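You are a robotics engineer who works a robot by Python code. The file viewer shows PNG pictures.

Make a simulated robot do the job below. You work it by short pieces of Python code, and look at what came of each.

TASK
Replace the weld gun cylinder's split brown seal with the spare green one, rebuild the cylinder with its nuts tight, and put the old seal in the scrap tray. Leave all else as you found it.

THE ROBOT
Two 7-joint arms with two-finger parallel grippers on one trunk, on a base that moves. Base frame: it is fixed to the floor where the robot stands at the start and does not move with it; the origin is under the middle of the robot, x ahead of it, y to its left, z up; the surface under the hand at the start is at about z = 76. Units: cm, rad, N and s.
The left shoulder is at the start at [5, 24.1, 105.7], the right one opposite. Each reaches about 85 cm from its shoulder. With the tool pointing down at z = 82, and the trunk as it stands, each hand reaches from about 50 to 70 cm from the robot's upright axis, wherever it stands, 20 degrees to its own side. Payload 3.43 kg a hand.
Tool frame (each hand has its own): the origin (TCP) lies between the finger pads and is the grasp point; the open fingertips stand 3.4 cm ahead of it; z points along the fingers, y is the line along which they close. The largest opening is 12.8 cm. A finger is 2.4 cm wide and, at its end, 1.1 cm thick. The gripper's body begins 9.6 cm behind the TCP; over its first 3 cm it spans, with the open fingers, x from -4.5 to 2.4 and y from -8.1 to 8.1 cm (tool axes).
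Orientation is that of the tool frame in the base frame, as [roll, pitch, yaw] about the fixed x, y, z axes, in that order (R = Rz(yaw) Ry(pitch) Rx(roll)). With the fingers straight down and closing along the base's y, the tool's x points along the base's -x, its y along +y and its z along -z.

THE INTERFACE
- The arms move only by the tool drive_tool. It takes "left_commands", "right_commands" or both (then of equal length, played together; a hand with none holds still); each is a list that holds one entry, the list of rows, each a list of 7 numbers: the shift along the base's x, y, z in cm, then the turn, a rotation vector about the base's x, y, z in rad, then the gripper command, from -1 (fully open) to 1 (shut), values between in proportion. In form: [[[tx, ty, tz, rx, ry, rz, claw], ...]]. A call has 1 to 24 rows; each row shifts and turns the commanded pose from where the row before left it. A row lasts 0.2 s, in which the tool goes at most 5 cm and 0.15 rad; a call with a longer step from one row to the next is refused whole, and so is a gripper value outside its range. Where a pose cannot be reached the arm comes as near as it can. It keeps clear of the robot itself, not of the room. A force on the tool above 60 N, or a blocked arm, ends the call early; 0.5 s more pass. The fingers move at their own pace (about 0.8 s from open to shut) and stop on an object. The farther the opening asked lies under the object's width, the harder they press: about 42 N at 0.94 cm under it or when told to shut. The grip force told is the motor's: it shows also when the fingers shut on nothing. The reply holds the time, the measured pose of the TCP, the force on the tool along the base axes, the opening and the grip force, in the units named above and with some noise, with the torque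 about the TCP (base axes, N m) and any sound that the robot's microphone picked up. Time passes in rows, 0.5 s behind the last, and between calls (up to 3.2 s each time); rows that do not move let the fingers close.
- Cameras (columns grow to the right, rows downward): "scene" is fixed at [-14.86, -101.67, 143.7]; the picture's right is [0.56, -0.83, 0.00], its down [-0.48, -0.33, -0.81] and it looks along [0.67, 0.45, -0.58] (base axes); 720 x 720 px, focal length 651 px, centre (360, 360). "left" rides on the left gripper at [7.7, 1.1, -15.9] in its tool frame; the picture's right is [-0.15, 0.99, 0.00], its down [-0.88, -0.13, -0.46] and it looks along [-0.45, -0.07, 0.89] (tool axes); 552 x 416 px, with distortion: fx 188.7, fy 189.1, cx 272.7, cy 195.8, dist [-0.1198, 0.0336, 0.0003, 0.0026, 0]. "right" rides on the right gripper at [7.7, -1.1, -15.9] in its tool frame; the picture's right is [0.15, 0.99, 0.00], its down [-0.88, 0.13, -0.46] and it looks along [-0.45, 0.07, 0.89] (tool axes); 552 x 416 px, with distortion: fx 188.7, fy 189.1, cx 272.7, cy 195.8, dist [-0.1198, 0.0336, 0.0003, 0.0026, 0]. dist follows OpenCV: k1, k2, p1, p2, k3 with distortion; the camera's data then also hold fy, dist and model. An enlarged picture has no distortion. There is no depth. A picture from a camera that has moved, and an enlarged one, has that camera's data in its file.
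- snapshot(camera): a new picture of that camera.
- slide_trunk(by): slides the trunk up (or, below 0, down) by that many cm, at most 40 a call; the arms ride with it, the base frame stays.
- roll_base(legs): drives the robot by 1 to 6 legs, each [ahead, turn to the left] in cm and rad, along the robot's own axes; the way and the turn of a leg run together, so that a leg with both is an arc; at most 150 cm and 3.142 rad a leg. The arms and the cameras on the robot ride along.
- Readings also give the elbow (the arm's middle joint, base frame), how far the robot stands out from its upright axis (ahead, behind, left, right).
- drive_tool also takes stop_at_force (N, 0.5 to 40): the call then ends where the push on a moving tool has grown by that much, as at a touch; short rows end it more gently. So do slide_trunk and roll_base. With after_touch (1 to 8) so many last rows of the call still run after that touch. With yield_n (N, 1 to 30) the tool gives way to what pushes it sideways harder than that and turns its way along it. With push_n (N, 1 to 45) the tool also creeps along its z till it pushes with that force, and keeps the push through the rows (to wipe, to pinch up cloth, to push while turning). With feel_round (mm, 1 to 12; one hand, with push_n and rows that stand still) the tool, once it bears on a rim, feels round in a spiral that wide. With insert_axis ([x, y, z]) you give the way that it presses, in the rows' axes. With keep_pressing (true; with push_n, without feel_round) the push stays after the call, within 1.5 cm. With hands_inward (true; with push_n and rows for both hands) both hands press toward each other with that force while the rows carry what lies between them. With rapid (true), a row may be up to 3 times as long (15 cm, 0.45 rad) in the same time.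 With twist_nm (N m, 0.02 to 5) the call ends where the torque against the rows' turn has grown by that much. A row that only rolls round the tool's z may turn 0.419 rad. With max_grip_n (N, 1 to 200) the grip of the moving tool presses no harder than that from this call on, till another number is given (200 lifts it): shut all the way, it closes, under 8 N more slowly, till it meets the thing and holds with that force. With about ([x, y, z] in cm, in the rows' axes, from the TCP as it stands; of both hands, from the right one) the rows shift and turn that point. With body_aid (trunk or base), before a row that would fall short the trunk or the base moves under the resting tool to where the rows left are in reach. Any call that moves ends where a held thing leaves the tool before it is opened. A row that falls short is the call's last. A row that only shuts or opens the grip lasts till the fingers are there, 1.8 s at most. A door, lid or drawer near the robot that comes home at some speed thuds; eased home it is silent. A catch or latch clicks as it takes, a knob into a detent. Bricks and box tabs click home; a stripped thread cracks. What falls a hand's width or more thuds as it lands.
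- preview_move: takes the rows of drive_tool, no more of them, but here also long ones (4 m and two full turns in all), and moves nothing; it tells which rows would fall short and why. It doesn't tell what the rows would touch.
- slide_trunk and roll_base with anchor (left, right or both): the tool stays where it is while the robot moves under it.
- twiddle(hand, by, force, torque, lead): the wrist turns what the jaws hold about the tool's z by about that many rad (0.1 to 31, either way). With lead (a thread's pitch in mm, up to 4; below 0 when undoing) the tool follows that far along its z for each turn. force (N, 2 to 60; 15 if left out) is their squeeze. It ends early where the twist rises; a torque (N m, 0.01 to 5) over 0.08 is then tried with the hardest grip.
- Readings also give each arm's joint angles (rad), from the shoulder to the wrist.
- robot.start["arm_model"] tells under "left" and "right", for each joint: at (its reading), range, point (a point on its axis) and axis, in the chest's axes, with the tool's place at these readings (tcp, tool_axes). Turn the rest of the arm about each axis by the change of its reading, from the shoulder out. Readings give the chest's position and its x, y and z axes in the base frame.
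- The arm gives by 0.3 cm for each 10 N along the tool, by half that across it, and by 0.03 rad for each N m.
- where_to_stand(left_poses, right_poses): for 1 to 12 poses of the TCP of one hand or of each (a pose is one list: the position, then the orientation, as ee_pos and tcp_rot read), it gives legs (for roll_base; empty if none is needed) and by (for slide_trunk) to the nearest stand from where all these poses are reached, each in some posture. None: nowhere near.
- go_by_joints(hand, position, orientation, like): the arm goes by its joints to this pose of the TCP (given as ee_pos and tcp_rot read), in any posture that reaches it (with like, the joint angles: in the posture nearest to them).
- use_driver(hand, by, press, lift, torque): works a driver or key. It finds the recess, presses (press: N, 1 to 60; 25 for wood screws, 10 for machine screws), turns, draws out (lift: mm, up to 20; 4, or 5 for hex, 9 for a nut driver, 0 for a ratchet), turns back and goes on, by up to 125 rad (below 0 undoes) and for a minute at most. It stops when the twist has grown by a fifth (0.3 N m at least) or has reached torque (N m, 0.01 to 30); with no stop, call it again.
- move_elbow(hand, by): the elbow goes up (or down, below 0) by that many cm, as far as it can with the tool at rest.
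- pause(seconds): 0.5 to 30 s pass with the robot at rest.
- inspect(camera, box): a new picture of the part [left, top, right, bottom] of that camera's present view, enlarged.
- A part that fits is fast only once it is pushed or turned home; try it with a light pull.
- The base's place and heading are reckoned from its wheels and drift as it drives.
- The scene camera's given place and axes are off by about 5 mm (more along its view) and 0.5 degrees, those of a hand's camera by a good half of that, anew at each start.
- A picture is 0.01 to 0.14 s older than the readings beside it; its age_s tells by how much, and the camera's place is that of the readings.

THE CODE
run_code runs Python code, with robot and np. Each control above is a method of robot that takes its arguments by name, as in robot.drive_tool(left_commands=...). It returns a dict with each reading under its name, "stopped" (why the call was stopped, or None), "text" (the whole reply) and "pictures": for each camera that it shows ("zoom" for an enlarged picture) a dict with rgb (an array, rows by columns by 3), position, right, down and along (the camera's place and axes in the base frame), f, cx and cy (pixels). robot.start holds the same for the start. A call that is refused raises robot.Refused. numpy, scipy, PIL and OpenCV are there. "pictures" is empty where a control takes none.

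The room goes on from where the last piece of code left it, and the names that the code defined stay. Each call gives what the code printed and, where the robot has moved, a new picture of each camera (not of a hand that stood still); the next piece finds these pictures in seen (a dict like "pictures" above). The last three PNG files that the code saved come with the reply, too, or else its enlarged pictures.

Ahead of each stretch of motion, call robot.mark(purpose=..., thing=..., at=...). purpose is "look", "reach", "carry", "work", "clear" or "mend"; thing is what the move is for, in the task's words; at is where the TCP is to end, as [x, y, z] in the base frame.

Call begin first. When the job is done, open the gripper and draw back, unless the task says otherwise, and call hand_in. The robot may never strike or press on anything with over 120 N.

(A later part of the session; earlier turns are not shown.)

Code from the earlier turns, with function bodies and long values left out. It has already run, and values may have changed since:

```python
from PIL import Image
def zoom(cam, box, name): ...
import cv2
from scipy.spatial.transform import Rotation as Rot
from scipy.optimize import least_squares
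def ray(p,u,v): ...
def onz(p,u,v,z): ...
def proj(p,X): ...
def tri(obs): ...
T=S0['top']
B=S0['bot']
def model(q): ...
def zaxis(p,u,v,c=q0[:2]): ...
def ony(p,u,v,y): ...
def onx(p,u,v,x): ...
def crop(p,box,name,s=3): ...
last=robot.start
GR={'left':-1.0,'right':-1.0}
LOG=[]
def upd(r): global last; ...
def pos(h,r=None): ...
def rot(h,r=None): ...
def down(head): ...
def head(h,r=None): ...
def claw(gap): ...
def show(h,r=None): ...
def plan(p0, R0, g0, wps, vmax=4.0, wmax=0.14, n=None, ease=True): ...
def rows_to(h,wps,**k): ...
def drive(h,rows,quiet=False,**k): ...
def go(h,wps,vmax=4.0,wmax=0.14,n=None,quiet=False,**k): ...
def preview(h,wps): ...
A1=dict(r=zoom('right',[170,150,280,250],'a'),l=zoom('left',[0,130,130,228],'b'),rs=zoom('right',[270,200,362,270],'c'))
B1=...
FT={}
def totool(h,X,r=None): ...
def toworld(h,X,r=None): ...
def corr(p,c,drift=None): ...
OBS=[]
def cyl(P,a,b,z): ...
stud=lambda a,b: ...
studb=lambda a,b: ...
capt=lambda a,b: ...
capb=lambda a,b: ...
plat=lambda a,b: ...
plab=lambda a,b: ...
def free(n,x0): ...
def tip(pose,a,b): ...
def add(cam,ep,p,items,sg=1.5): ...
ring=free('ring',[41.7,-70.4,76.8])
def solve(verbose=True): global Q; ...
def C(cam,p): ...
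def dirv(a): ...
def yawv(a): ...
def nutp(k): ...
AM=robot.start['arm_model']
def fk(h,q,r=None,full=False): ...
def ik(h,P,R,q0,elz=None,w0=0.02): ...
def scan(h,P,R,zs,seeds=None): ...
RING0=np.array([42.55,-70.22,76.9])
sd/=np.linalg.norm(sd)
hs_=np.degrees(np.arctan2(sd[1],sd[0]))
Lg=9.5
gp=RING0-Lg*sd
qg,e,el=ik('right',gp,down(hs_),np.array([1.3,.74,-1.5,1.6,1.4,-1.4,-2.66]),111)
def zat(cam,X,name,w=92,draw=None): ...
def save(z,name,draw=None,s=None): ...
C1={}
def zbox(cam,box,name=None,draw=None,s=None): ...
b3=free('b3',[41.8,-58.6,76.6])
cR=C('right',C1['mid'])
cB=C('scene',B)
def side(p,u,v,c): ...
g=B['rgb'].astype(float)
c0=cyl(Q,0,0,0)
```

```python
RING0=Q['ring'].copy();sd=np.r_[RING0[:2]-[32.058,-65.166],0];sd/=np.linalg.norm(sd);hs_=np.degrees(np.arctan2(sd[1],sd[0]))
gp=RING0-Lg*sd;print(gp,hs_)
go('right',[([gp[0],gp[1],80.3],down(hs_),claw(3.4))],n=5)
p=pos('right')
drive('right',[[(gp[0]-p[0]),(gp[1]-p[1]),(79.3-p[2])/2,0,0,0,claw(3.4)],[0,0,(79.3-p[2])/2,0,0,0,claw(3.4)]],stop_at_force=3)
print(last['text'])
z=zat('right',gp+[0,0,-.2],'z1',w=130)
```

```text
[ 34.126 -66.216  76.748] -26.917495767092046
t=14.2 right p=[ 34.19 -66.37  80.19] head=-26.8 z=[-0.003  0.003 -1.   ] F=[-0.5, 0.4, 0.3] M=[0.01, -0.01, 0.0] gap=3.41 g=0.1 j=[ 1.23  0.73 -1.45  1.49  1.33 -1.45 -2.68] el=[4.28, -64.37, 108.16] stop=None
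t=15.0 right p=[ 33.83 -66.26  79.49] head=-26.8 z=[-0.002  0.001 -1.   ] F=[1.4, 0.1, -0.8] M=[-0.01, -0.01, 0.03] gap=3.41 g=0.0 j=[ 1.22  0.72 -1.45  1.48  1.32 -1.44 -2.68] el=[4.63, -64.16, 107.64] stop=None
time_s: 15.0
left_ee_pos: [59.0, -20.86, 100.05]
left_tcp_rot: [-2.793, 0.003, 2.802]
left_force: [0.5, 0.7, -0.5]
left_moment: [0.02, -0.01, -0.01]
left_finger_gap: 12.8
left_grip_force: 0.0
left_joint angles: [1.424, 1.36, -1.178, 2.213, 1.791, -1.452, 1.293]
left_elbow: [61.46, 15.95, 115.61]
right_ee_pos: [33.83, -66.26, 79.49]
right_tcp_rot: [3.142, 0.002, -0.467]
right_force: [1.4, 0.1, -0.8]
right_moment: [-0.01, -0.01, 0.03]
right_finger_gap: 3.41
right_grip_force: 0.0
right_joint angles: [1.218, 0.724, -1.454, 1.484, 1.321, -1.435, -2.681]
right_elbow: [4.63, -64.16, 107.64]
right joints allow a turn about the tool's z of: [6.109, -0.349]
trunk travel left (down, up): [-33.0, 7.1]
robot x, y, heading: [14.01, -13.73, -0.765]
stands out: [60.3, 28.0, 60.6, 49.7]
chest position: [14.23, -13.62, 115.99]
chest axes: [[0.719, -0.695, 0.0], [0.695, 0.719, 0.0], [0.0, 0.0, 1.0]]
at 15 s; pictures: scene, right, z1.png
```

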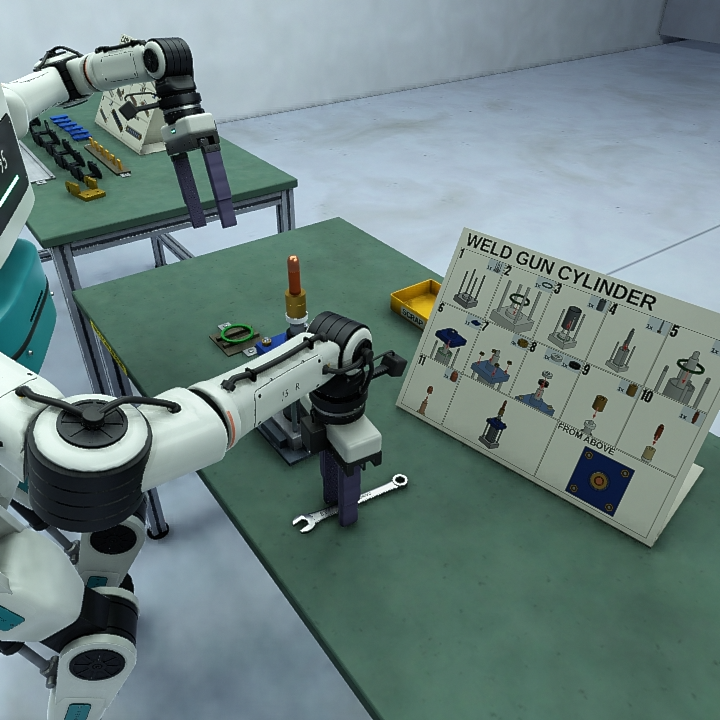

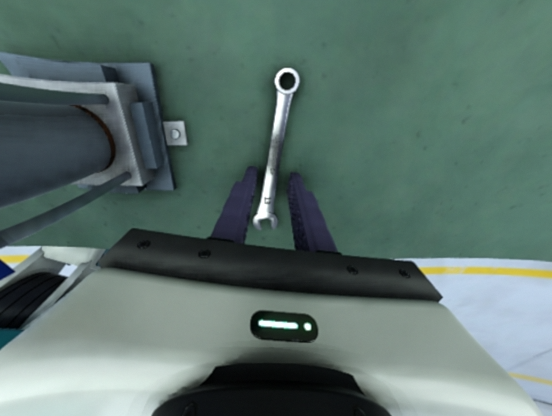

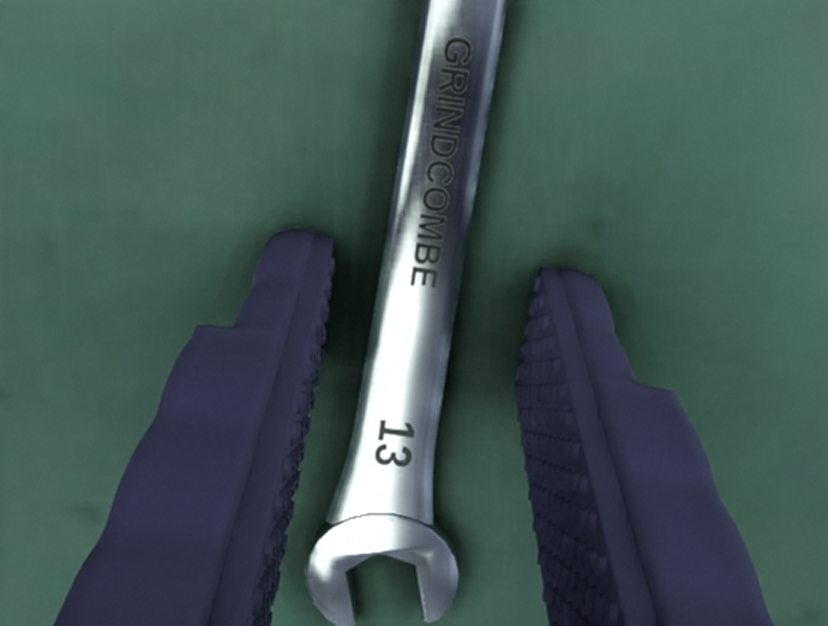

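```python
Ps=[]
for i in range(8):
    r=robot.snapshot(camera='right')
    if i==0: print(r.keys(),r['text'])
    Ps.append(r['pictures']['right']['position'])
print(np.array(Ps))
```

```text
dict_keys(['stopped', 'text', 'taken', 'pictures']) taken
[[ 41.41 -68.69  95.24]
 [ 41.41 -68.69  95.24]
 [ 41.41 -68.69  95.24]
 [ 41.41 -68.69  95.24]
 [ 41.41 -68.69  95.24]
 [ 41.41 -68.69  95.24]
 [ 41.41 -68.69  95.24]
 [ 41.41 -68.69  95.24]]
at 15 s; pictures: none, as the robot has not moved
```

```python
print(last['pictures'].keys())
for k,p in list(last['pictures'].items())+[('seen'+k,v) for k,v in seen.items()]:
    if 'scene' not in k: print(k,p['position'],p['along'],totool('right' if 'right' in k else 'left',p['position']))
for h in('left','right'): print(h,totool(h,robot.start['pictures'][h]['position'],robot.start))
for r in LOG: print(r['time_s'],r['left_ee_pos'],r['right_ee_pos'],(fk('right',r['right_joint angles'],r)[0]-r['right_ee_pos']).round(2),r['chest position'],r['robot x, y, heading'])
```

```text
dict_keys([])
seenright [ 41.41 -68.69  95.24] [-0.437  0.146 -0.888] [  7.831  -1.249 -15.765]
seenleft [ 53.9  -12.3  114.61] [ 0.304 -0.497 -0.813] [  7.616   1.008 -15.882]
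left [  7.755   1.126 -16.088]
right [  7.618  -1.052 -15.969]
1.8 [43.97, -2.57, 108.27] [29.29, -41.58, 104.88] [-0.03  0.03 -0.22] [-0.05, -0.06, 115.47] [-0.15, 0.03, -0.0]
4.0 [37.29, 25.88, 100.07] [29.38, -41.58, 105.03] [-0.12 -0.05 -0.17] [-0.06, -0.12, 115.78] [-0.15, 0.03, -0.0]
7.8 [58.96, -20.84, 100.05] [6.45, -63.71, 104.88] [ 0.01 -0.26  0.1 ] [14.24, -13.71, 115.91] [13.97, -13.69, -0.765]
12.9 [58.99, -20.86, 100.06] [34.13, -65.9, 85.42] [-0.1  -0.11  0.12] [14.22, -13.61, 115.99] [14.01, -13.73, -0.765]
14.2 [58.99, -20.87, 100.06] [34.19, -66.37, 80.19] [-0.14  0.05  0.14] [14.22, -13.62, 115.99] [14.01, -13.73, -0.765]
15.0 [59.0, -20.86, 100.05] [33.83, -66.26, 79.49] [ 0.14  0.02 -0.05] [14.23, -13.62, 115.99] [14.01, -13.73, -0.765]
at 15 s; pictures: none, as the robot has not moved
```

```python
def camM(p):
    M=np.c_[p['right'],p['down'],p['along']];U,_,Vt=np.linalg.svd(M);return U@Vt
MT={}
for h in('left','right'):
    p=robot.start['pictures'][h];Rt=Rot.from_matrix(np.array(AM[h]['tool_axes']).T)
    MT[h]=(Rt.inv()*Rot.from_matrix(camM(p)),np.array([7.7,1.1 if h=='left' else -1.1,-15.9]))
    print(MT[h][0].as_matrix())
def toolpose(h,p):
    R=Rot.from_matrix(camM(p))*MT[h][0].inv();return p['position']-R.apply(MT[h][1]),R
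for h,p in [('right',robot.start['pictures']['right']),('right',A1['r']),('right',B1['r']),('right',C1['ring']),('right',z),('left',robot.start['pictures']['left']),('left',A1['l']),('left',B1['l']),('left',C1['lspan']),('left',seen['left'] if 'left' in seen else B1['l'])]:
    P,R=toolpose(h,p);print(h,P,R.as_euler('xyz'))
```

```text
[[-0.147 -0.881 -0.451]
 [ 0.989 -0.131 -0.067]
 [ 0.    -0.456  0.89 ]]
[[ 0.145 -0.881 -0.45 ]
 [ 0.99   0.129  0.066]
 [-0.    -0.455  0.89 ]]
right [ 29.339 -41.478  95.01 ] [-3.141 -0.    -3.141]
right [ 29.298 -41.452 104.876] [ 3.141  0.001 -3.14 ]
right [  6.354 -63.864 104.963] [-3.141  0.002  2.376]
right [ 34.036 -65.977  85.433] [-3.141  0.002 -0.458]
right [ 33.954 -66.173  79.385] [-3.141  0.006 -0.464]
left [43.868 -2.57  98.409] [ 3.142 -0.     3.142]
left [ 43.919  -2.718 108.233] [ 3.14  -0.001 -3.141]
left [ 58.998 -20.948 100.048] [-2.794  0.003  2.801]
left [ 59.032 -20.971 100.061] [-2.793  0.003  2.801]
left [ 59.042 -20.969 100.06 ] [-2.794  0.003  2.801]
at 15 s; pictures: none, as the robot has not moved
```

```python
C1['grip']=z
OBS[:]=[o for o in OBS if not any(o[2] is FT[k] for k in FT) and not(o[2] is B1['sr'] or o[2] is B1['sl'])]
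pR,pL=toolpose('right',FT['r1']),toolpose('left',FT['l1'])
add('right',1,FT['r1'],[(tip(pR,1,-1),(332,134)),(tip(pR,-1,-1),(333,246))],1);add('right',1,FT['r2'],[(tip(pR,1,1),(249,143)),(tip(pR,-1,1),(214,250))],1)
add('left',1,FT['l1'],[(tip(pL,1,-1),(296,145)),(tip(pL,-1,-1),(330,252))],1);add('left',1,FT['l2'],[(tip(pL,1,1),(231,134)),(tip(pL,-1,1),(229,250))],1)
add('scene',1,B1['sr'],[(tip(pR,1,1),(283,382)),(tip(pR,-1,1),(344,374))],4);add('scene',1,B1['sl'],[(tip(pL,1,1),(407,666)),(tip(pL,-1,1),(464,651))],3)
C1['ring2']=zat('right',RING0,None);C1['foot2']=zbox('right',[95,55,225,195],None)
def fitring(z,thr=150,c0=None,rad=75):
    g=z['rgb'].astype(float).mean(2);H,W=g.shape;c0=np.array(c0 if c0 is not None else (W/2,H/2),float)
    from scipy.ndimage import map_coordinates
    for it in range(3):
        pts=[]
        for a in np.radians(np.arange(0,360,2)):
            t=np.arange(5,rad,.25);v=map_coordinates(g,[c0[1]+t*np.sin(a),c0[0]+t*np.cos(a)],order=1)
            i=np.argmax(v>thr)
            if v[i]>thr: pts.append(c0+t[i]*np.array([np.cos(a),np.sin(a)]))
        pts=np.array(pts);c0=np.array(cv2.fitEllipse(pts.astype(np.float32))[0])
    return c0,pts
c,pts=fitring(C1['ring2']);print(c,fitring(C1['ring'],c0=(289,216))[0])
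add('right',1,C1['ring2'],[(ring,c)],2)
solve()
save(C1['ring2'],'z1',[Q['ring']]);save(C1['foot2'],'z2',[plat(1,-1)(Q),plat(-1,-1)(Q),Q['b3']])
tp=toolpose('right',z);cz=C('right',z)
for uv in[(423/1.5,253/1.5),(465/1.5,10/1.5),(395/1.5,440/1.5)]: print(tp[1].inv().apply(onz(cz,*uv,Q['ring'][2]-.25)-tp[0]))
print(tp[1].inv().apply(Q['ring']-tp[0]))
```

```text
[274.757 220.537] [289.163 216.488]
cx 44.3647 0.026
cy -51.6679 0.031
yaw -0.3481 0.002
zt 75.9761 0.101
zb 79.3418 0.099
zc 91.1145 0.096
hc 4.4809 0.011
tc 1.7534 0.027
hs 3.3069 0.011
zs 92.1693 0.096
hp 6.162 0.016
tp 0.6352 0.055
fg 6.53 0.022
fw 1.151 0.009
fz 3.459 0.089
scene [ 0.707 -0.161  0.459  0.005 -0.004 -0.006] [0.137 0.181 0.173 0.002 0.001 0.001]
left [-0.139 -0.221  0.553 -0.002  0.003 -0.   ] [0.029 0.057 0.109 0.002 0.001 0.001]
right [-0.013 -0.149  0.098 -0.002 -0.001 -0.007] [0.041 0.051 0.102 0.001 0.002 0.001]
drift [ 0.382 -0.128  0.003] [0.125 0.117 0.002]
bolt [ 46.886 -44.685  76.573] [0.066 0.087 0.142]
b1 [ 54.89  -31.23   76.621] [0.055 0.058 0.107]
b2 [ 58.425 -21.411  76.605] [0.058 0.061 0.114]
ring [ 42.632 -70.311  76.795] [0.033 0.029 0.12 ]
b3 [ 41.874 -58.616  76.515] [0.057 0.069 0.147]
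rms 0.7145847958359548
[ 1.324 -0.27   2.832]
[ 5.254 -0.217  2.809]
[-2.277 -0.241  2.853]
[ 9.628 -0.186  2.533]
at 15 s; pictures: z1.png, z2.png
```

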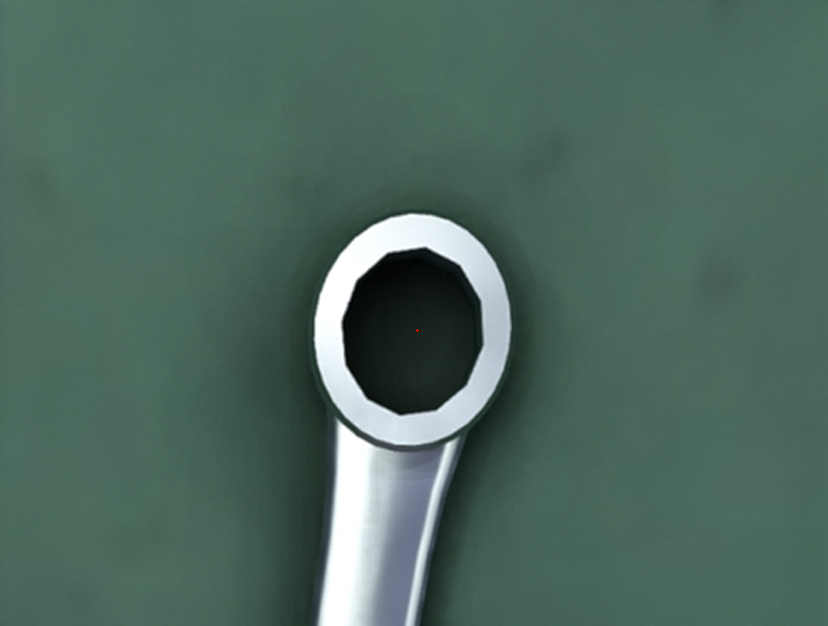

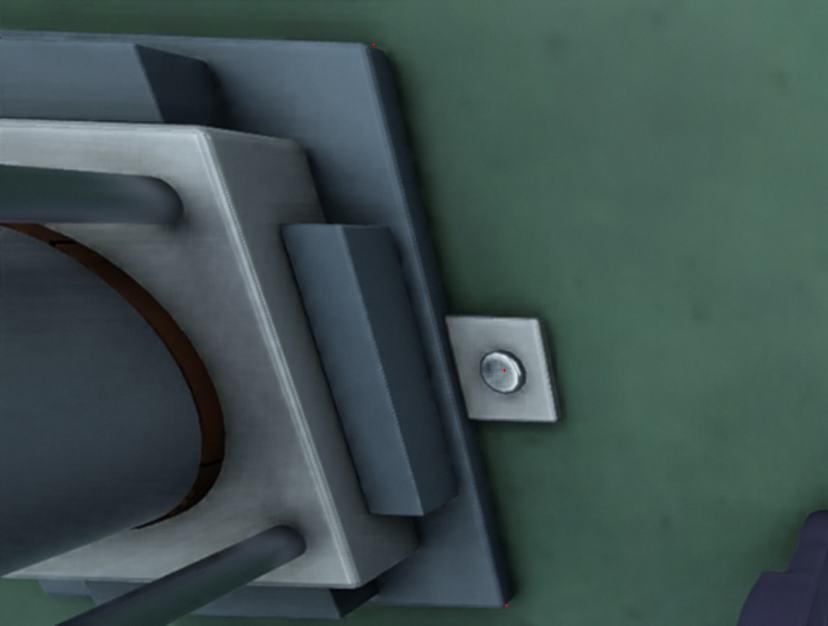

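```python
CMD={'right':[np.array([33.976,-66.152,79.49]),down(-26.8)],'left':list(toolpose('left',C1['lspan']))}
def drive(h,rows,quiet=False,**k):
    for i in range(0,len(rows),24):
        part=[[float(x) for x in row] for row in rows[i:i+24]]
        r=upd(robot.drive_tool(**{h+'_commands':[part]},**k));GR[h]=part[-1][6]
        if r['stopped'] or any(x in k for x in('push_n','yield_n')):
            CMD[h]=list(tool(h))
            if r['stopped']: break
        else:
            ab=np.array(k['about'],float) if 'about' in k else np.zeros(3);pt=CMD[h][0]+ab
            for row in part:
                dR=Rot.from_rotvec(row[3:6]);pt=pt+row[:3];ab=dR.apply(ab);CMD[h]=[pt-ab,dR*CMD[h][1]]
    if not quiet: show(h);print('   cmd',CMD[h][0],round(hd(CMD[h][1]),2),'cam',tool(h)[0],round(hd(tool(h)[1]),2))
    return r
def hd(R):
    x=R.as_matrix()[:,0];return float(np.degrees(np.arctan2(x[1],x[0])))
def tool(h): return toolpose(h,robot.snapshot(camera=h)['pictures'][h])
def rows_to(h,wps,**k): return plan(CMD[h][0],CMD[h][1],GR[h],wps,**k)
def still(h,n=1,g=None): return [[0,0,0,0,0,0,GR[h] if g is None else g]]*n
robot.mark(purpose='reach',thing='spanner',at=[34.08,-65.94,79.5])
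drive('right',[[.108,.214,.02,0,0,0,claw(2.6)],[0,0,0,0,0,0,1],[0,0,0,0,0,0,1],[0,0,0,0,0,0,1]])
SPAN_POSE=[CMD['right'][0].copy(),CMD['right'][1]]
# nut orientations from the scene picture (top-face corners)
def hexpts(c,ang,r=0.75): return np.array([c+r*dirv(ang+60*i) for i in range(6)])
cT=C('scene',T)
for k,uvs in dict(B=[(150,524),(157,541),(181,545),(200,533),(194,515)],A=[(280,646),(286,663),(311,667),(333,655),(327,637)],D=[(505,558),(512,574),(537,577),(557,565),(549,549)]).items():
    X=np.array([onz(cT,*uv,Q['zc']+.65) for uv in uvs])-nutp(k);print(k,np.hypot(X[:,0],X[:,1]),np.degrees(np.arctan2(X[:,1],X[:,0]))%60)
crop(T,(130,480,600,710),'z1',2)
z=zat('right',RING0,'z2')
```

```text
t=16.3 right p=[ 34.14 -66.08  79.46] head=-26.8 z=[ 0.003 -0.005 -1.   ] F=[-0.4, -0.1, -0.2] M=[-0.02, -0.01, -0.02] gap=1.33 g=42.5 j=[ 1.22  0.73 -1.46  1.5   1.31 -1.43 -2.66] el=[4.63, -64.16, 107.64] stop=None
   cmd [ 34.084 -65.938  79.51 ] -26.8 cam [ 34.159 -66.081  79.429] -26.63
B [0.715 0.679 0.768 0.688 0.782] [44.99  58.361 52.456 49.544  2.243]
A [0.699 0.685 0.698 0.69  0.746] [47.524 52.699 48.547 49.88  56.447]
D [0.691 0.67  0.66  0.689 0.782] [45.697 52.594 51.309 56.785 58.672]
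at 16 s; pictures: scene, right, z1.png, z2.png
```

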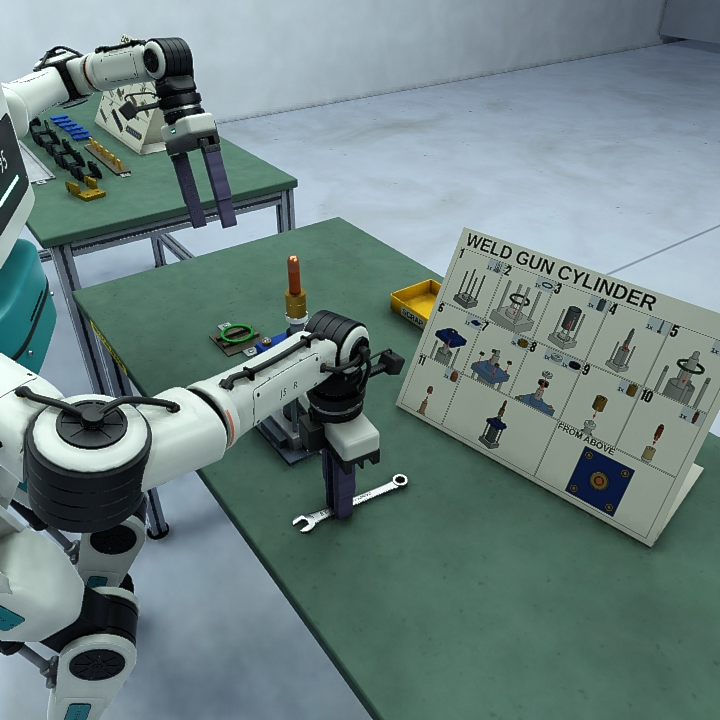

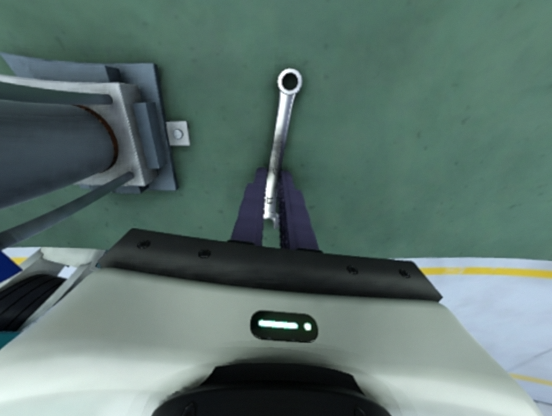

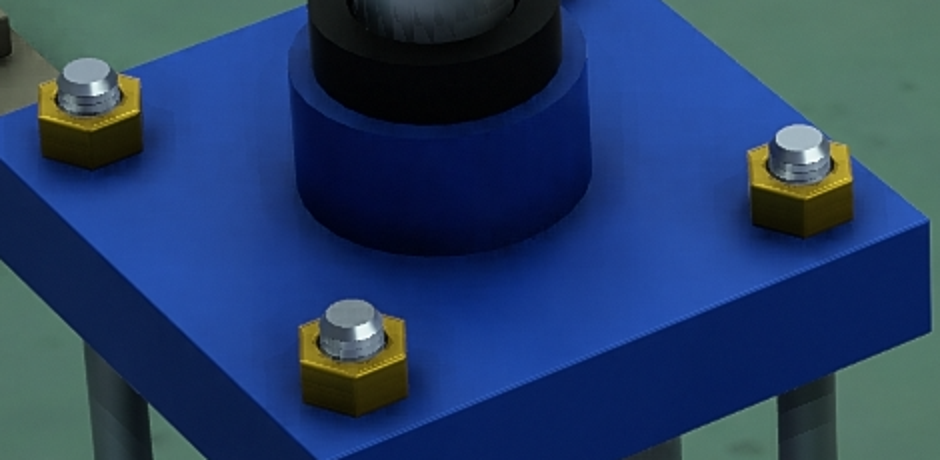

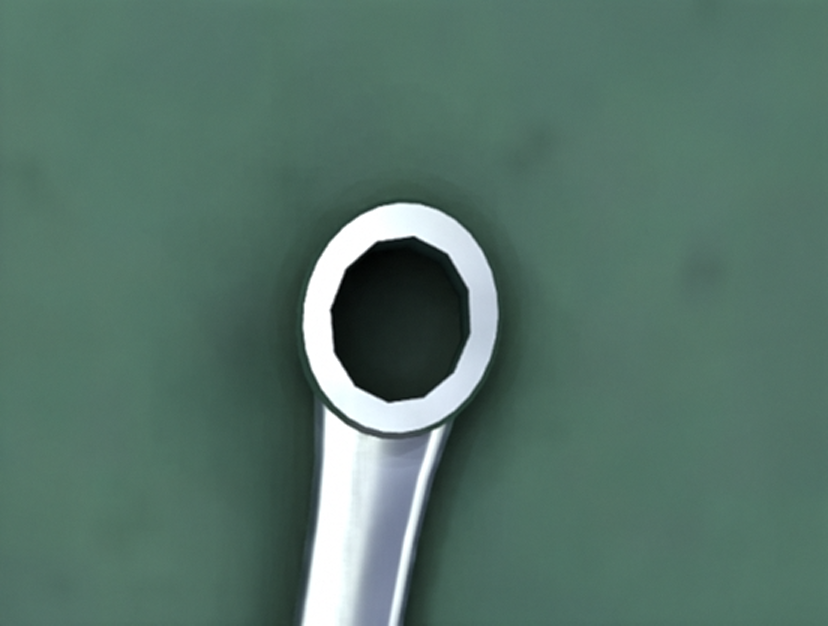

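```python
def camtool(h,p):  # picture with its camera expressed in the tool frame
    q=dict(p);M=MT[h][0].as_matrix();q.update(position=MT[h][1],right=M[:,0],down=M[:,1],along=M[:,2]);return corr(q,Q[h])
def atcmd(h,p,pose=None):  # picture placed by the commanded tool pose
    P,R=pose or CMD[h];q=dict(p);M=(R*MT[h][0]).as_matrix();q.update(position=P+R.apply(MT[h][1]),right=M[:,0],down=M[:,1],along=M[:,2]);return q
def ringfit(z,zt,c0=None,thr=140):
    c,pts=fitring(z,thr=thr,c0=c0);ct=camtool('right',z);X=np.array([onz(ct,*u,zt) for u in pts])[:,:2]
    def res(x):
        d=X-x[:2];a=(np.arctan2(d[:,1],d[:,0])-x[3])%(np.pi/6)-np.pi/12;return np.hypot(*d.T)*np.cos(a)-x[2]
    r=min((least_squares(res,[*X.mean(0),.7,a],loss='soft_l1',f_scale=.01) for a in(-.15,0,.15)),key=lambda r:r.cost)
    return r.x[:2],r.x[2],np.degrees((r.x[3]+np.pi/12)%(np.pi/6)-np.pi/12),r.fun.std()
print(z['f'],ringfit(z,2.68))
ZR0=z
def nutfit(p,k,zoff=.65,show_=None):
    # hexagon fit to the brass-coloured silhouette
    im=p['rgb'].astype(float);m=((im[...,0]-im[...,2])/(im[...,0]+im[...,2]+20))
    c=nutp(k);u=proj(p,c+[0,0,.3])[0];rad=np.linalg.norm(proj(p,c+[0,0,.3]+p['right'])[0]-u)*1.25
    x0,y0=int(u[0]-rad),int(u[1]-rad);x0=max(x0,0);y0=max(y0,0);sub=m[y0:int(u[1]+rad),x0:int(u[0]+rad)]
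    mask=(sub>0.12).astype(np.uint8);cs=max(cv2.findContours(mask,cv2.RETR_EXTERNAL,cv2.CHAIN_APPROX_NONE)[0],key=len)[:,0].astype(float)+[x0,y0]
    def res(x):
        cc=c+[x[0],x[1],0];V=proj(p,np.vstack([hexpts(cc,x[2],x[3]),hexpts(cc+[0,0,zoff],x[2],x[3])])).astype(np.float32)
        H=cv2.convexHull(V);return np.array([cv2.pointPolygonTest(H,(float(a),float(b)),True) for a,b in cs])-.5
    r=min((least_squares(res,[0,0,a,.75],loss='cauchy',f_scale=1,diff_step=None,x_scale=[.1,.1,5,.05],jac=lambda x:np.array([(res(x+d)-res(x-d))/(2*d.sum()) for d in np.diag([.004,.004,.3,.004])]).T) for a in(5,25,45)),key=lambda r:r.cost)
    return np.r_[r.x[:2],r.x[2]%60,r.x[3],np.median(np.abs(r.fun))]
for k in 'ABD': print(k,'scene',nutfit(cT,k))
for k in 'ABCD': print(k,'left',nutfit(C('left',B1['l']),k))
print('A right',nutfit(C('right',C1['nut']),'A'))
```

```text
992.6 (array([9.602, 0.017]), np.float64(0.7261554910022048), np.float64(-0.46514579704763664), np.float64(0.0015347749343108418))
A scene [ 0.04   0.057 38.441  0.717  0.512]
B scene [ 0.04   0.081 39.595  0.712  0.545]
D scene [ 0.059  0.058 41.273  0.715  0.49 ]
A left [-0.046 -0.194 41.069  0.682  0.519]
B left [-0.045 -0.177 41.399  0.678  0.491]
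C left [-0.027 -0.149 46.416  0.657  0.55 ]
D left [-0.023 -0.152 36.361  0.691  0.517]
A right [-0.028  0.052 40.567  0.732  0.846]
at 16 s; pictures: none, as the robot has not moved
```

```python
RT=np.array([9.602,0.017,3.48])  # ring's underside centre in the tool frame
def span_pose(c,a,z):
    R=down(a+180);return np.r_[c[:2],z]-R.apply(RT),R
P,R=span_pose(nutp('A'),160,92.6)
robot.mark(purpose='carry',thing='spanner to the first nut',at=list(P))
go('right',[([34.1,-65.8,84],None,None),([33.4,-62,95.5],down(-24),None),([32.2,-56,97],down(-22),None),(P,R,None)],vmax=3.5)
z=zat('right',nutp('A')+[0,0,1],'z1');print(ringfit(z,2.68,thr=150))
zl_=zat('left',nutp('A')+[0,0,1],'z2');zs_=zat('scene',nutp('A')+[0,0,1],'z3')
```

```text
t=18.9 right p=[ 31.04 -50.3   95.99] head=-19.9 z=[ 0.005 -0.    -1.   ] F=[0.4, -0.2, -1.4] M=[0.06, 0.02, 0.02] gap=1.33 g=41.8 j=[ 1.49  0.72 -1.34  2.09  1.6  -1.75 -2.2 ] el=[5.33, -65.23, 113.93] stop=None
   cmd [ 31.111 -50.348  96.08 ] -20.0 cam [ 30.855 -50.415  96.013] -19.92
(array([ 9.73 , -0.055]), np.float64(0.07205248336522993), np.float64(-0.2774111438844133), np.float64(0.004411861437525683))
at 19 s; pictures: scene, right, z1.png, z2.png, z3.png
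```

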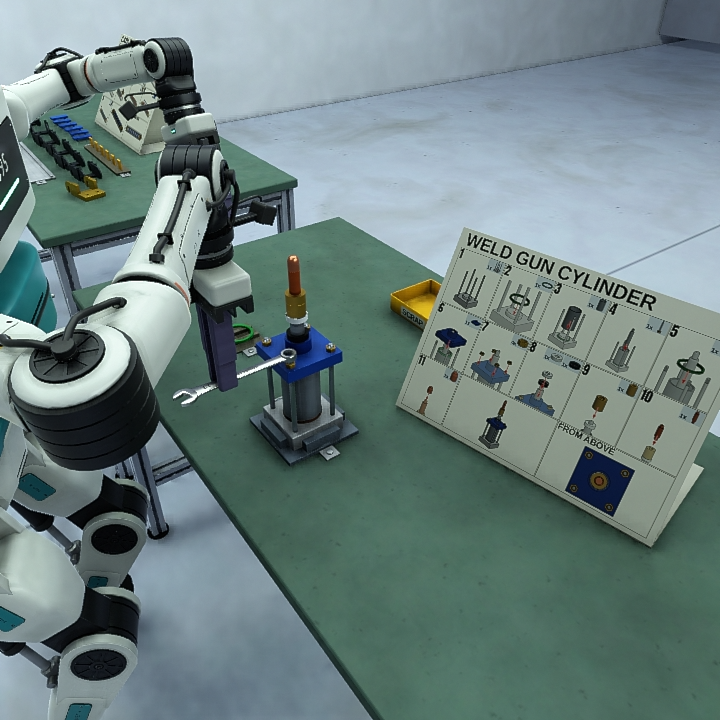

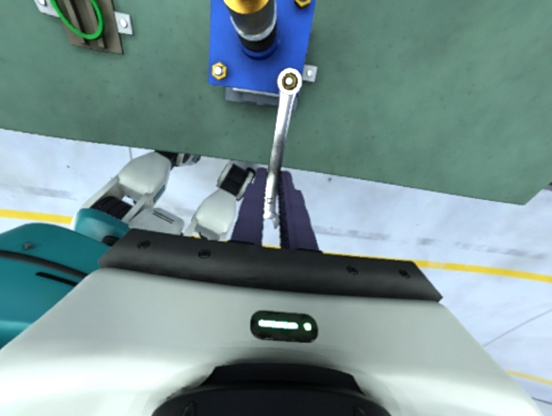

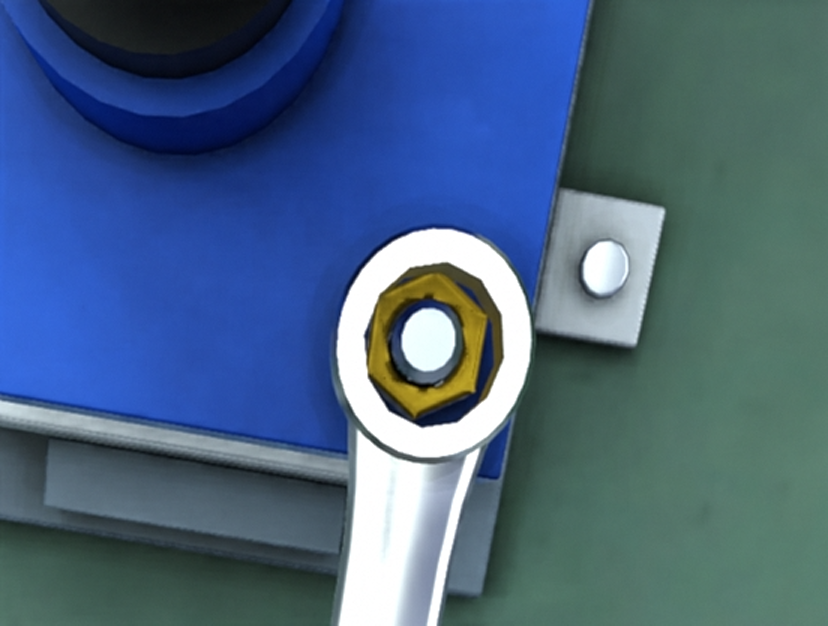

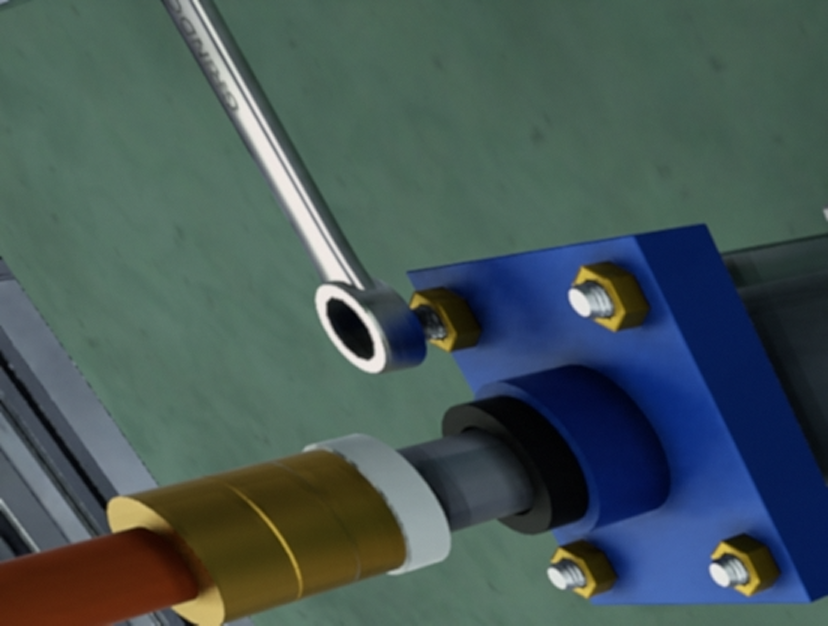

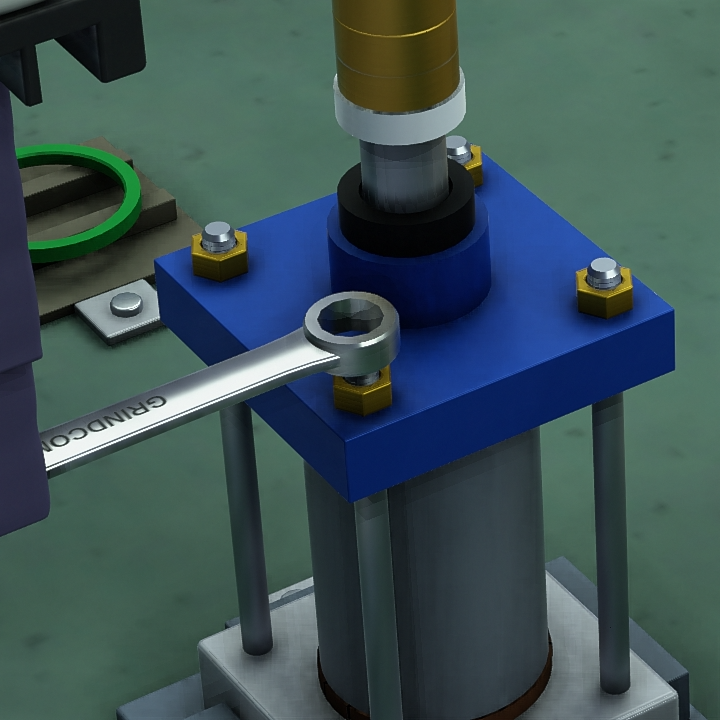

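```python
from scipy.ndimage import map_coordinates
def samp(im,u): 
    return np.stack([map_coordinates(im[...,c],[u[:,1],u[:,0]],order=1) for c in range(3)],1)
def topview(p,c,half=1.3,n=520):
    # resample the picture on the level plane through c (frame of p); x to the right, y up
    t=(np.arange(n)-(n-1)/2)/n*2*half;X,Y=np.meshgrid(t,-t)
    u=proj(p,np.c_[c[0]+X.ravel(),c[1]+Y.ravel(),np.full(n*n,c[2])]).astype(np.float32)
    return cv2.remap(p['rgb'],u[:,0].reshape(n,n),u[:,1].reshape(n,n),cv2.INTER_CUBIC)
def ringfit(z,zt=2.68,c0=(9.602,.017)):
    ct=camtool('right',z);im=z['rgb'].astype(float);X=[];t=np.arange(.58,.9,.004)
    for a in np.radians(np.arange(0,360,2)):
        P=np.c_[c0[0]+t*np.cos(a),c0[1]+t*np.sin(a),np.full(len(t),zt)];v=samp(im,proj(ct,P))[:,2];i=np.argmax(np.gradient(v));X.append(P[i,:2])
    X=np.array(X)
    def res(x):
        d=X-x[:2];a=(np.arctan2(d[:,1],d[:,0])-x[3])%(np.pi/6)-np.pi/12;return np.hypot(*d.T)*np.cos(a)-x[2]
    r=min((least_squares(res,[*c0,.72,a],loss='cauchy',f_scale=.01) for a in(-.15,0,.15)),key=lambda r:r.cost)
    return np.r_[r.x[:3],np.degrees((r.x[3]+np.pi/12)%(np.pi/6)-np.pi/12),np.median(np.abs(r.fun))]
def studfit(p,c,rmax=.42):
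    im=p['rgb'].astype(float);c=np.array(c,float);t=np.arange(.12,rmax,.004)
    for it in range(3):
        X=[]
        for a in np.radians(np.arange(0,360,4)):
            P=c+np.c_[t*np.cos(a),t*np.sin(a),0*t];v=samp(im,proj(p,P)).mean(1);X.append(P[np.argmin(np.gradient(v)),:2])
        X=np.array(X);r=least_squares(lambda x:np.hypot(*(X-x[:2]).T)-x[2],[*c[:2],.28],loss='cauchy',f_scale=.01);c[:2]=r.x[:2]
    return c,r.x[2],np.median(np.abs(r.fun))
def hexfit(p,c):
    im=p['rgb'].astype(float);X=[];t=np.arange(.52,.85,.004)
    for a in np.radians(np.arange(0,360,2)):
        P=c+np.c_[t*np.cos(a),t*np.sin(a),0*t];v=samp(im,proj(p,P));v=v[:,0]-v[:,2];X.append(P[np.argmin(np.gradient(v)),:2])
    X=np.array(X)
    def res(x):
        d=X-x[:2];a=(np.arctan2(d[:,1],d[:,0])-x[3])%(np.pi/3)-np.pi/6;return np.hypot(*d.T)*np.cos(a)-x[2]
    r=min((least_squares(res,[*c[:2],.65,a],loss='cauchy',f_scale=.01) for a in np.radians([0,15,30,45])),key=lambda r:r.cost)
    return np.r_[r.x[:3],np.degrees(r.x[3])%60,np.median(np.abs(r.fun))]
print(ringfit(ZR0),ringfit(z))
pc=C('right',atcmd('right',z))
sA=studfit(pc,stud(-1,-1)(Q));print(sA,nutp('A'),hexfit(pc,np.r_[sA[0][:2],Q['zc']+.65]))
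print('ring',CMD['right'][0]+CMD['right'][1].apply([*ringfit(z)[:2],3.48]))
Image.fromarray(topview(pc,np.r_[sA[0][:2],Q['zc']+.65])).save('z1.png')
```

```text
[ 9.601  0.015  0.724 -0.608  0.002] [ 9.606  0.011  0.722 -0.757  0.002]
(array([ 40.295, -53.704,  92.169]), np.float64(0.30035053160743147), np.float64(0.003443852818712956)) [ 40.128 -53.648  91.114] [ 40.291 -53.713   0.638  39.873   0.004]
ring [ 40.133 -53.644  92.6  ]
at 19 s; pictures: z1.png
```

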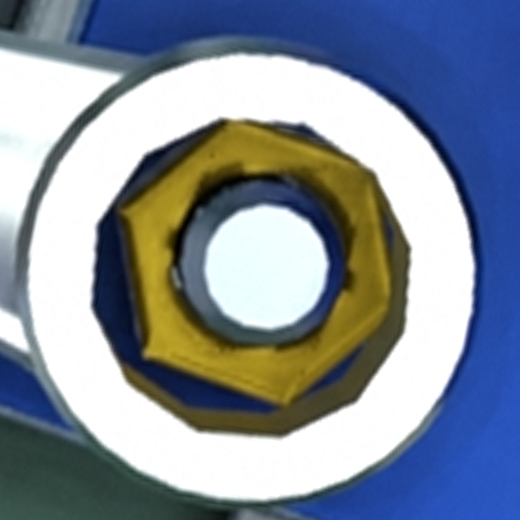

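```python
STUD={'A':sA[0].copy()}
def seat(k,a,zend=91.22):
    P,R=span_pose(STUD[k],a,92.25);P2,_=span_pose(STUD[k],a,zend)
    rows=rows_to('right',[(P,R,None)],ease=False)+[[0,0,(P2[2]-P[2])/4,0,0,0,1]]*4
    return drive('right',rows,stop_at_force=3)
RT=np.array([9.605,0.012,3.48])
robot.mark(purpose='work',thing='loosen the first nut',at=list(span_pose(STUD['A'],159.3,91.22)[0]))
seat('A',159.3)
z=zat('right',nutp('A')+[0,0,1],'z1');print(ringfit(z))
zl_=zat('left',nutp('A')+[0,0,1],'z2');zs_=zat('scene',nutp('A')+[0,0,1],'z3')
```

```text
t=20.2 right p=[ 31.27 -50.25  94.71] head=-20.7 z=[ 0.005 -0.001 -1.   ] F=[-0.6, 0.6, 2.0] M=[-0.06, -0.14, 0.01] gap=1.33 g=42.1 j=[ 1.46  0.72 -1.35  2.09  1.57 -1.74 -2.19] el=[5.31, -64.95, 113.41] stop=None
   cmd [ 31.314 -50.297  94.7  ] -20.7 cam [ 31.381 -50.234  94.809] -20.48
[ 9.615  0.029  0.748 -0.774  0.003]
at 20 s; pictures: scene, right, z1.png, z2.png, z3.png
```

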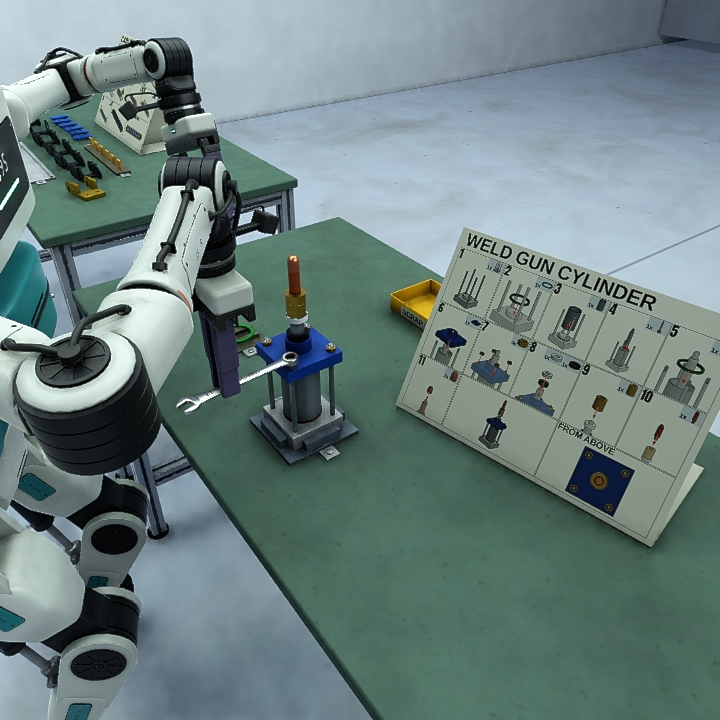

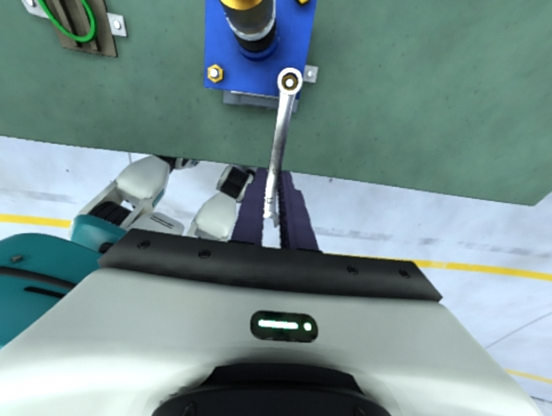

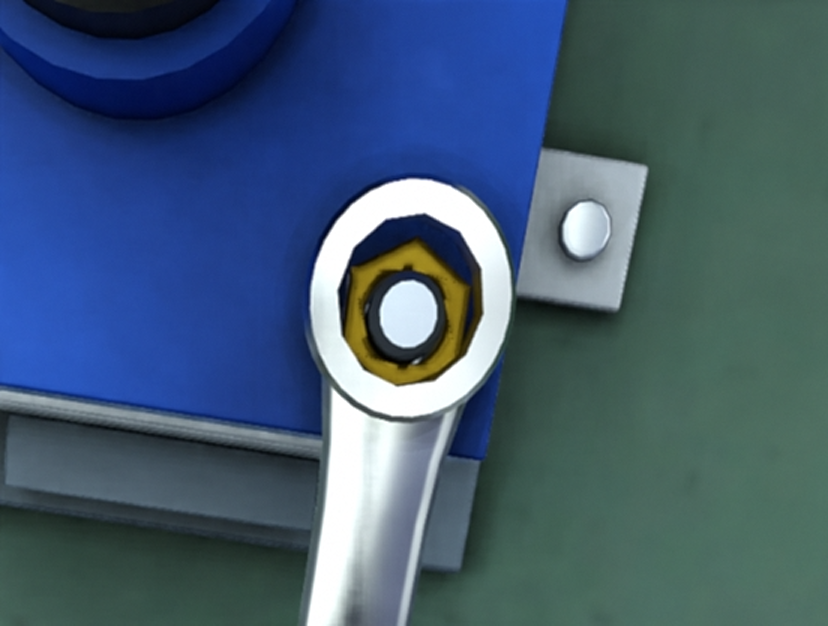

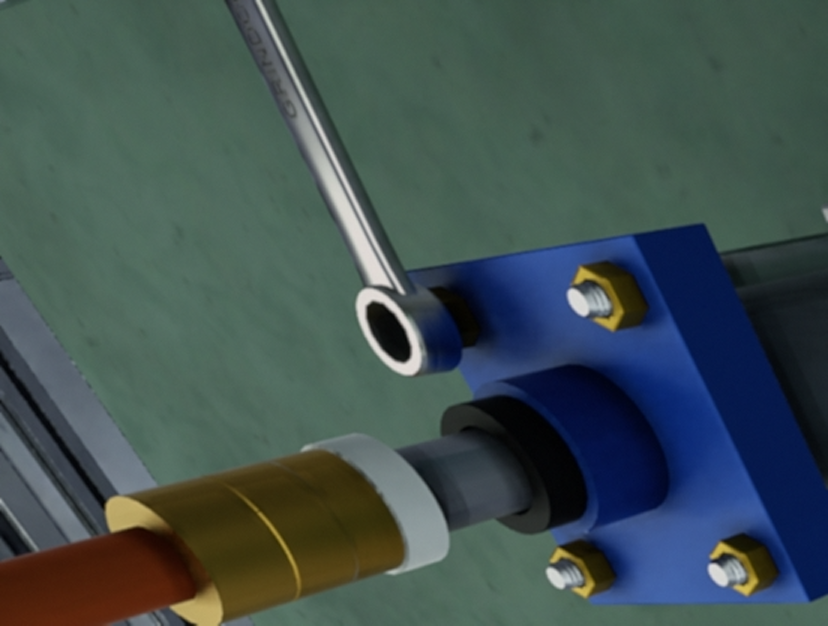

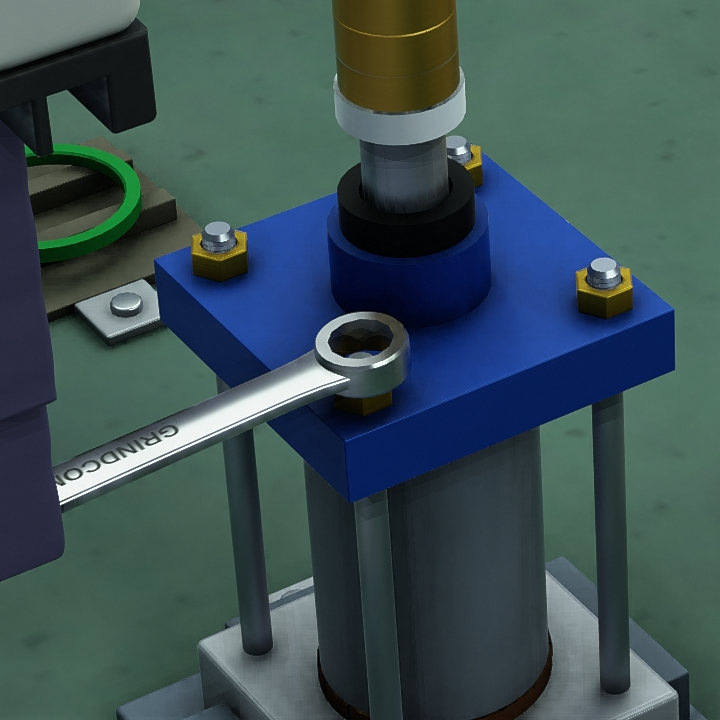

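```python
def inTool(z,zs,c0=(9.6,0)):
    ct=camtool('right',z);return studfit(ct,[c0[0],c0[1],zs])
zs_t=CMD['right'][0][2]-Q['zs']
s=inTool(z,zs_t,(9.5,0));print('stud in tool',s)
print('world by cam',studfit(C('right',z),stud(-1,-1)(Q)),'by cmd',studfit(C('right',atcmd('right',z)),stud(-1,-1)(Q)))
print('hover: by cam', np.array([30.855,-50.415,96.013])+down(-19.92).apply(down(-20).inv().apply(sA[0]-[31.111,-50.348,96.08])))
for zt in(2.68,2.3,2.1,2.0): print(zt,ringfit(z,zt))
```

```text
stud in tool (array([9.489, 0.017, 2.531]), np.float64(0.29895258619197695), np.float64(0.001207952971160109))
world by cam (array([ 40.287, -53.591,  92.169]), np.float64(0.3015703523212439), np.float64(0.0022071461791230707)) by cmd (array([ 40.185, -53.667,  92.169]), np.float64(0.2988144844473053), np.float64(0.0014638056232534613))
hover: by cam [ 40.044 -53.758  92.102]
2.68 [ 9.615  0.029  0.748 -0.774  0.003]
2.3 [ 9.578  0.006  0.733 -0.814  0.003]
2.1 [ 9.558 -0.007  0.725 -0.732  0.003]
2.0 [ 9.548 -0.013  0.721 -0.695  0.003]
at 20 s; pictures: none, as the robot has not moved
```

```python
robot.mark(purpose='mend',thing='seat the spanner on the first nut',at=[31.2,-50.27,95.2])
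d=CMD['right'][1].apply([-.115,.03,0]);drive('right',[[d[0],d[1],.45,0,0,0,1]]+still('right',1))
def ringstate(z):
    f=ringfit(z,2.68,c0=(9.6,0));k=f[2]/0.723;zt=-15.8+(2.68+15.8)/k;f=ringfit(z,zt,c0=(9.6-(2.68-zt)*.1,0))
    pit=np.arcsin((2.68-zt)/9.6);return f[:2],zt,pit,f[3]
def look(k,name='z1'):
    z=zat('right',nutp(k)+[0,0,1],name);c,zt,pit,ang=ringstate(z)
    P,R=CMD['right'];st=R.inv().apply(np.r_[STUD[k][:2],Q['zs']]-P)
    s=studfit(camtool('right',z),[c[0],c[1],st[2]])
    print('ring',c,'zt',round(zt,2),'pitch',np.degrees(pit).round(2),'ang',ang.round(2),'stud',s)
    return z,c,zt,pit,ang,s[0]
z,c,zt,pit,ang,s=look('A')
zs_=zat('scene',nutp('A')+[0,0,1],'z3')
```

```text
t=20.8 right p=[ 31.15 -50.15  95.14] head=-20.6 z=[-0.003  0.001 -1.   ] F=[-0.5, -0.2, -0.7] M=[0.03, -0.02, 0.01] gap=1.33 g=42.2 j=[ 1.47  0.72 -1.35  2.09  1.58 -1.74 -2.19] el=[5.63, -65.04, 113.37] stop=None
   cmd [ 31.196 -50.285  95.15 ] -20.7 cam [ 31.08  -50.072  95.188] -20.53
ring [ 9.551 -0.012] zt 2.03 pitch 3.9 ang -0.5 stud (array([9.709, 0.089, 2.981]), np.float64(0.3013638992174943), np.float64(0.002346915258054888))
at 21 s; pictures: scene, right, z1.png, z3.png
```

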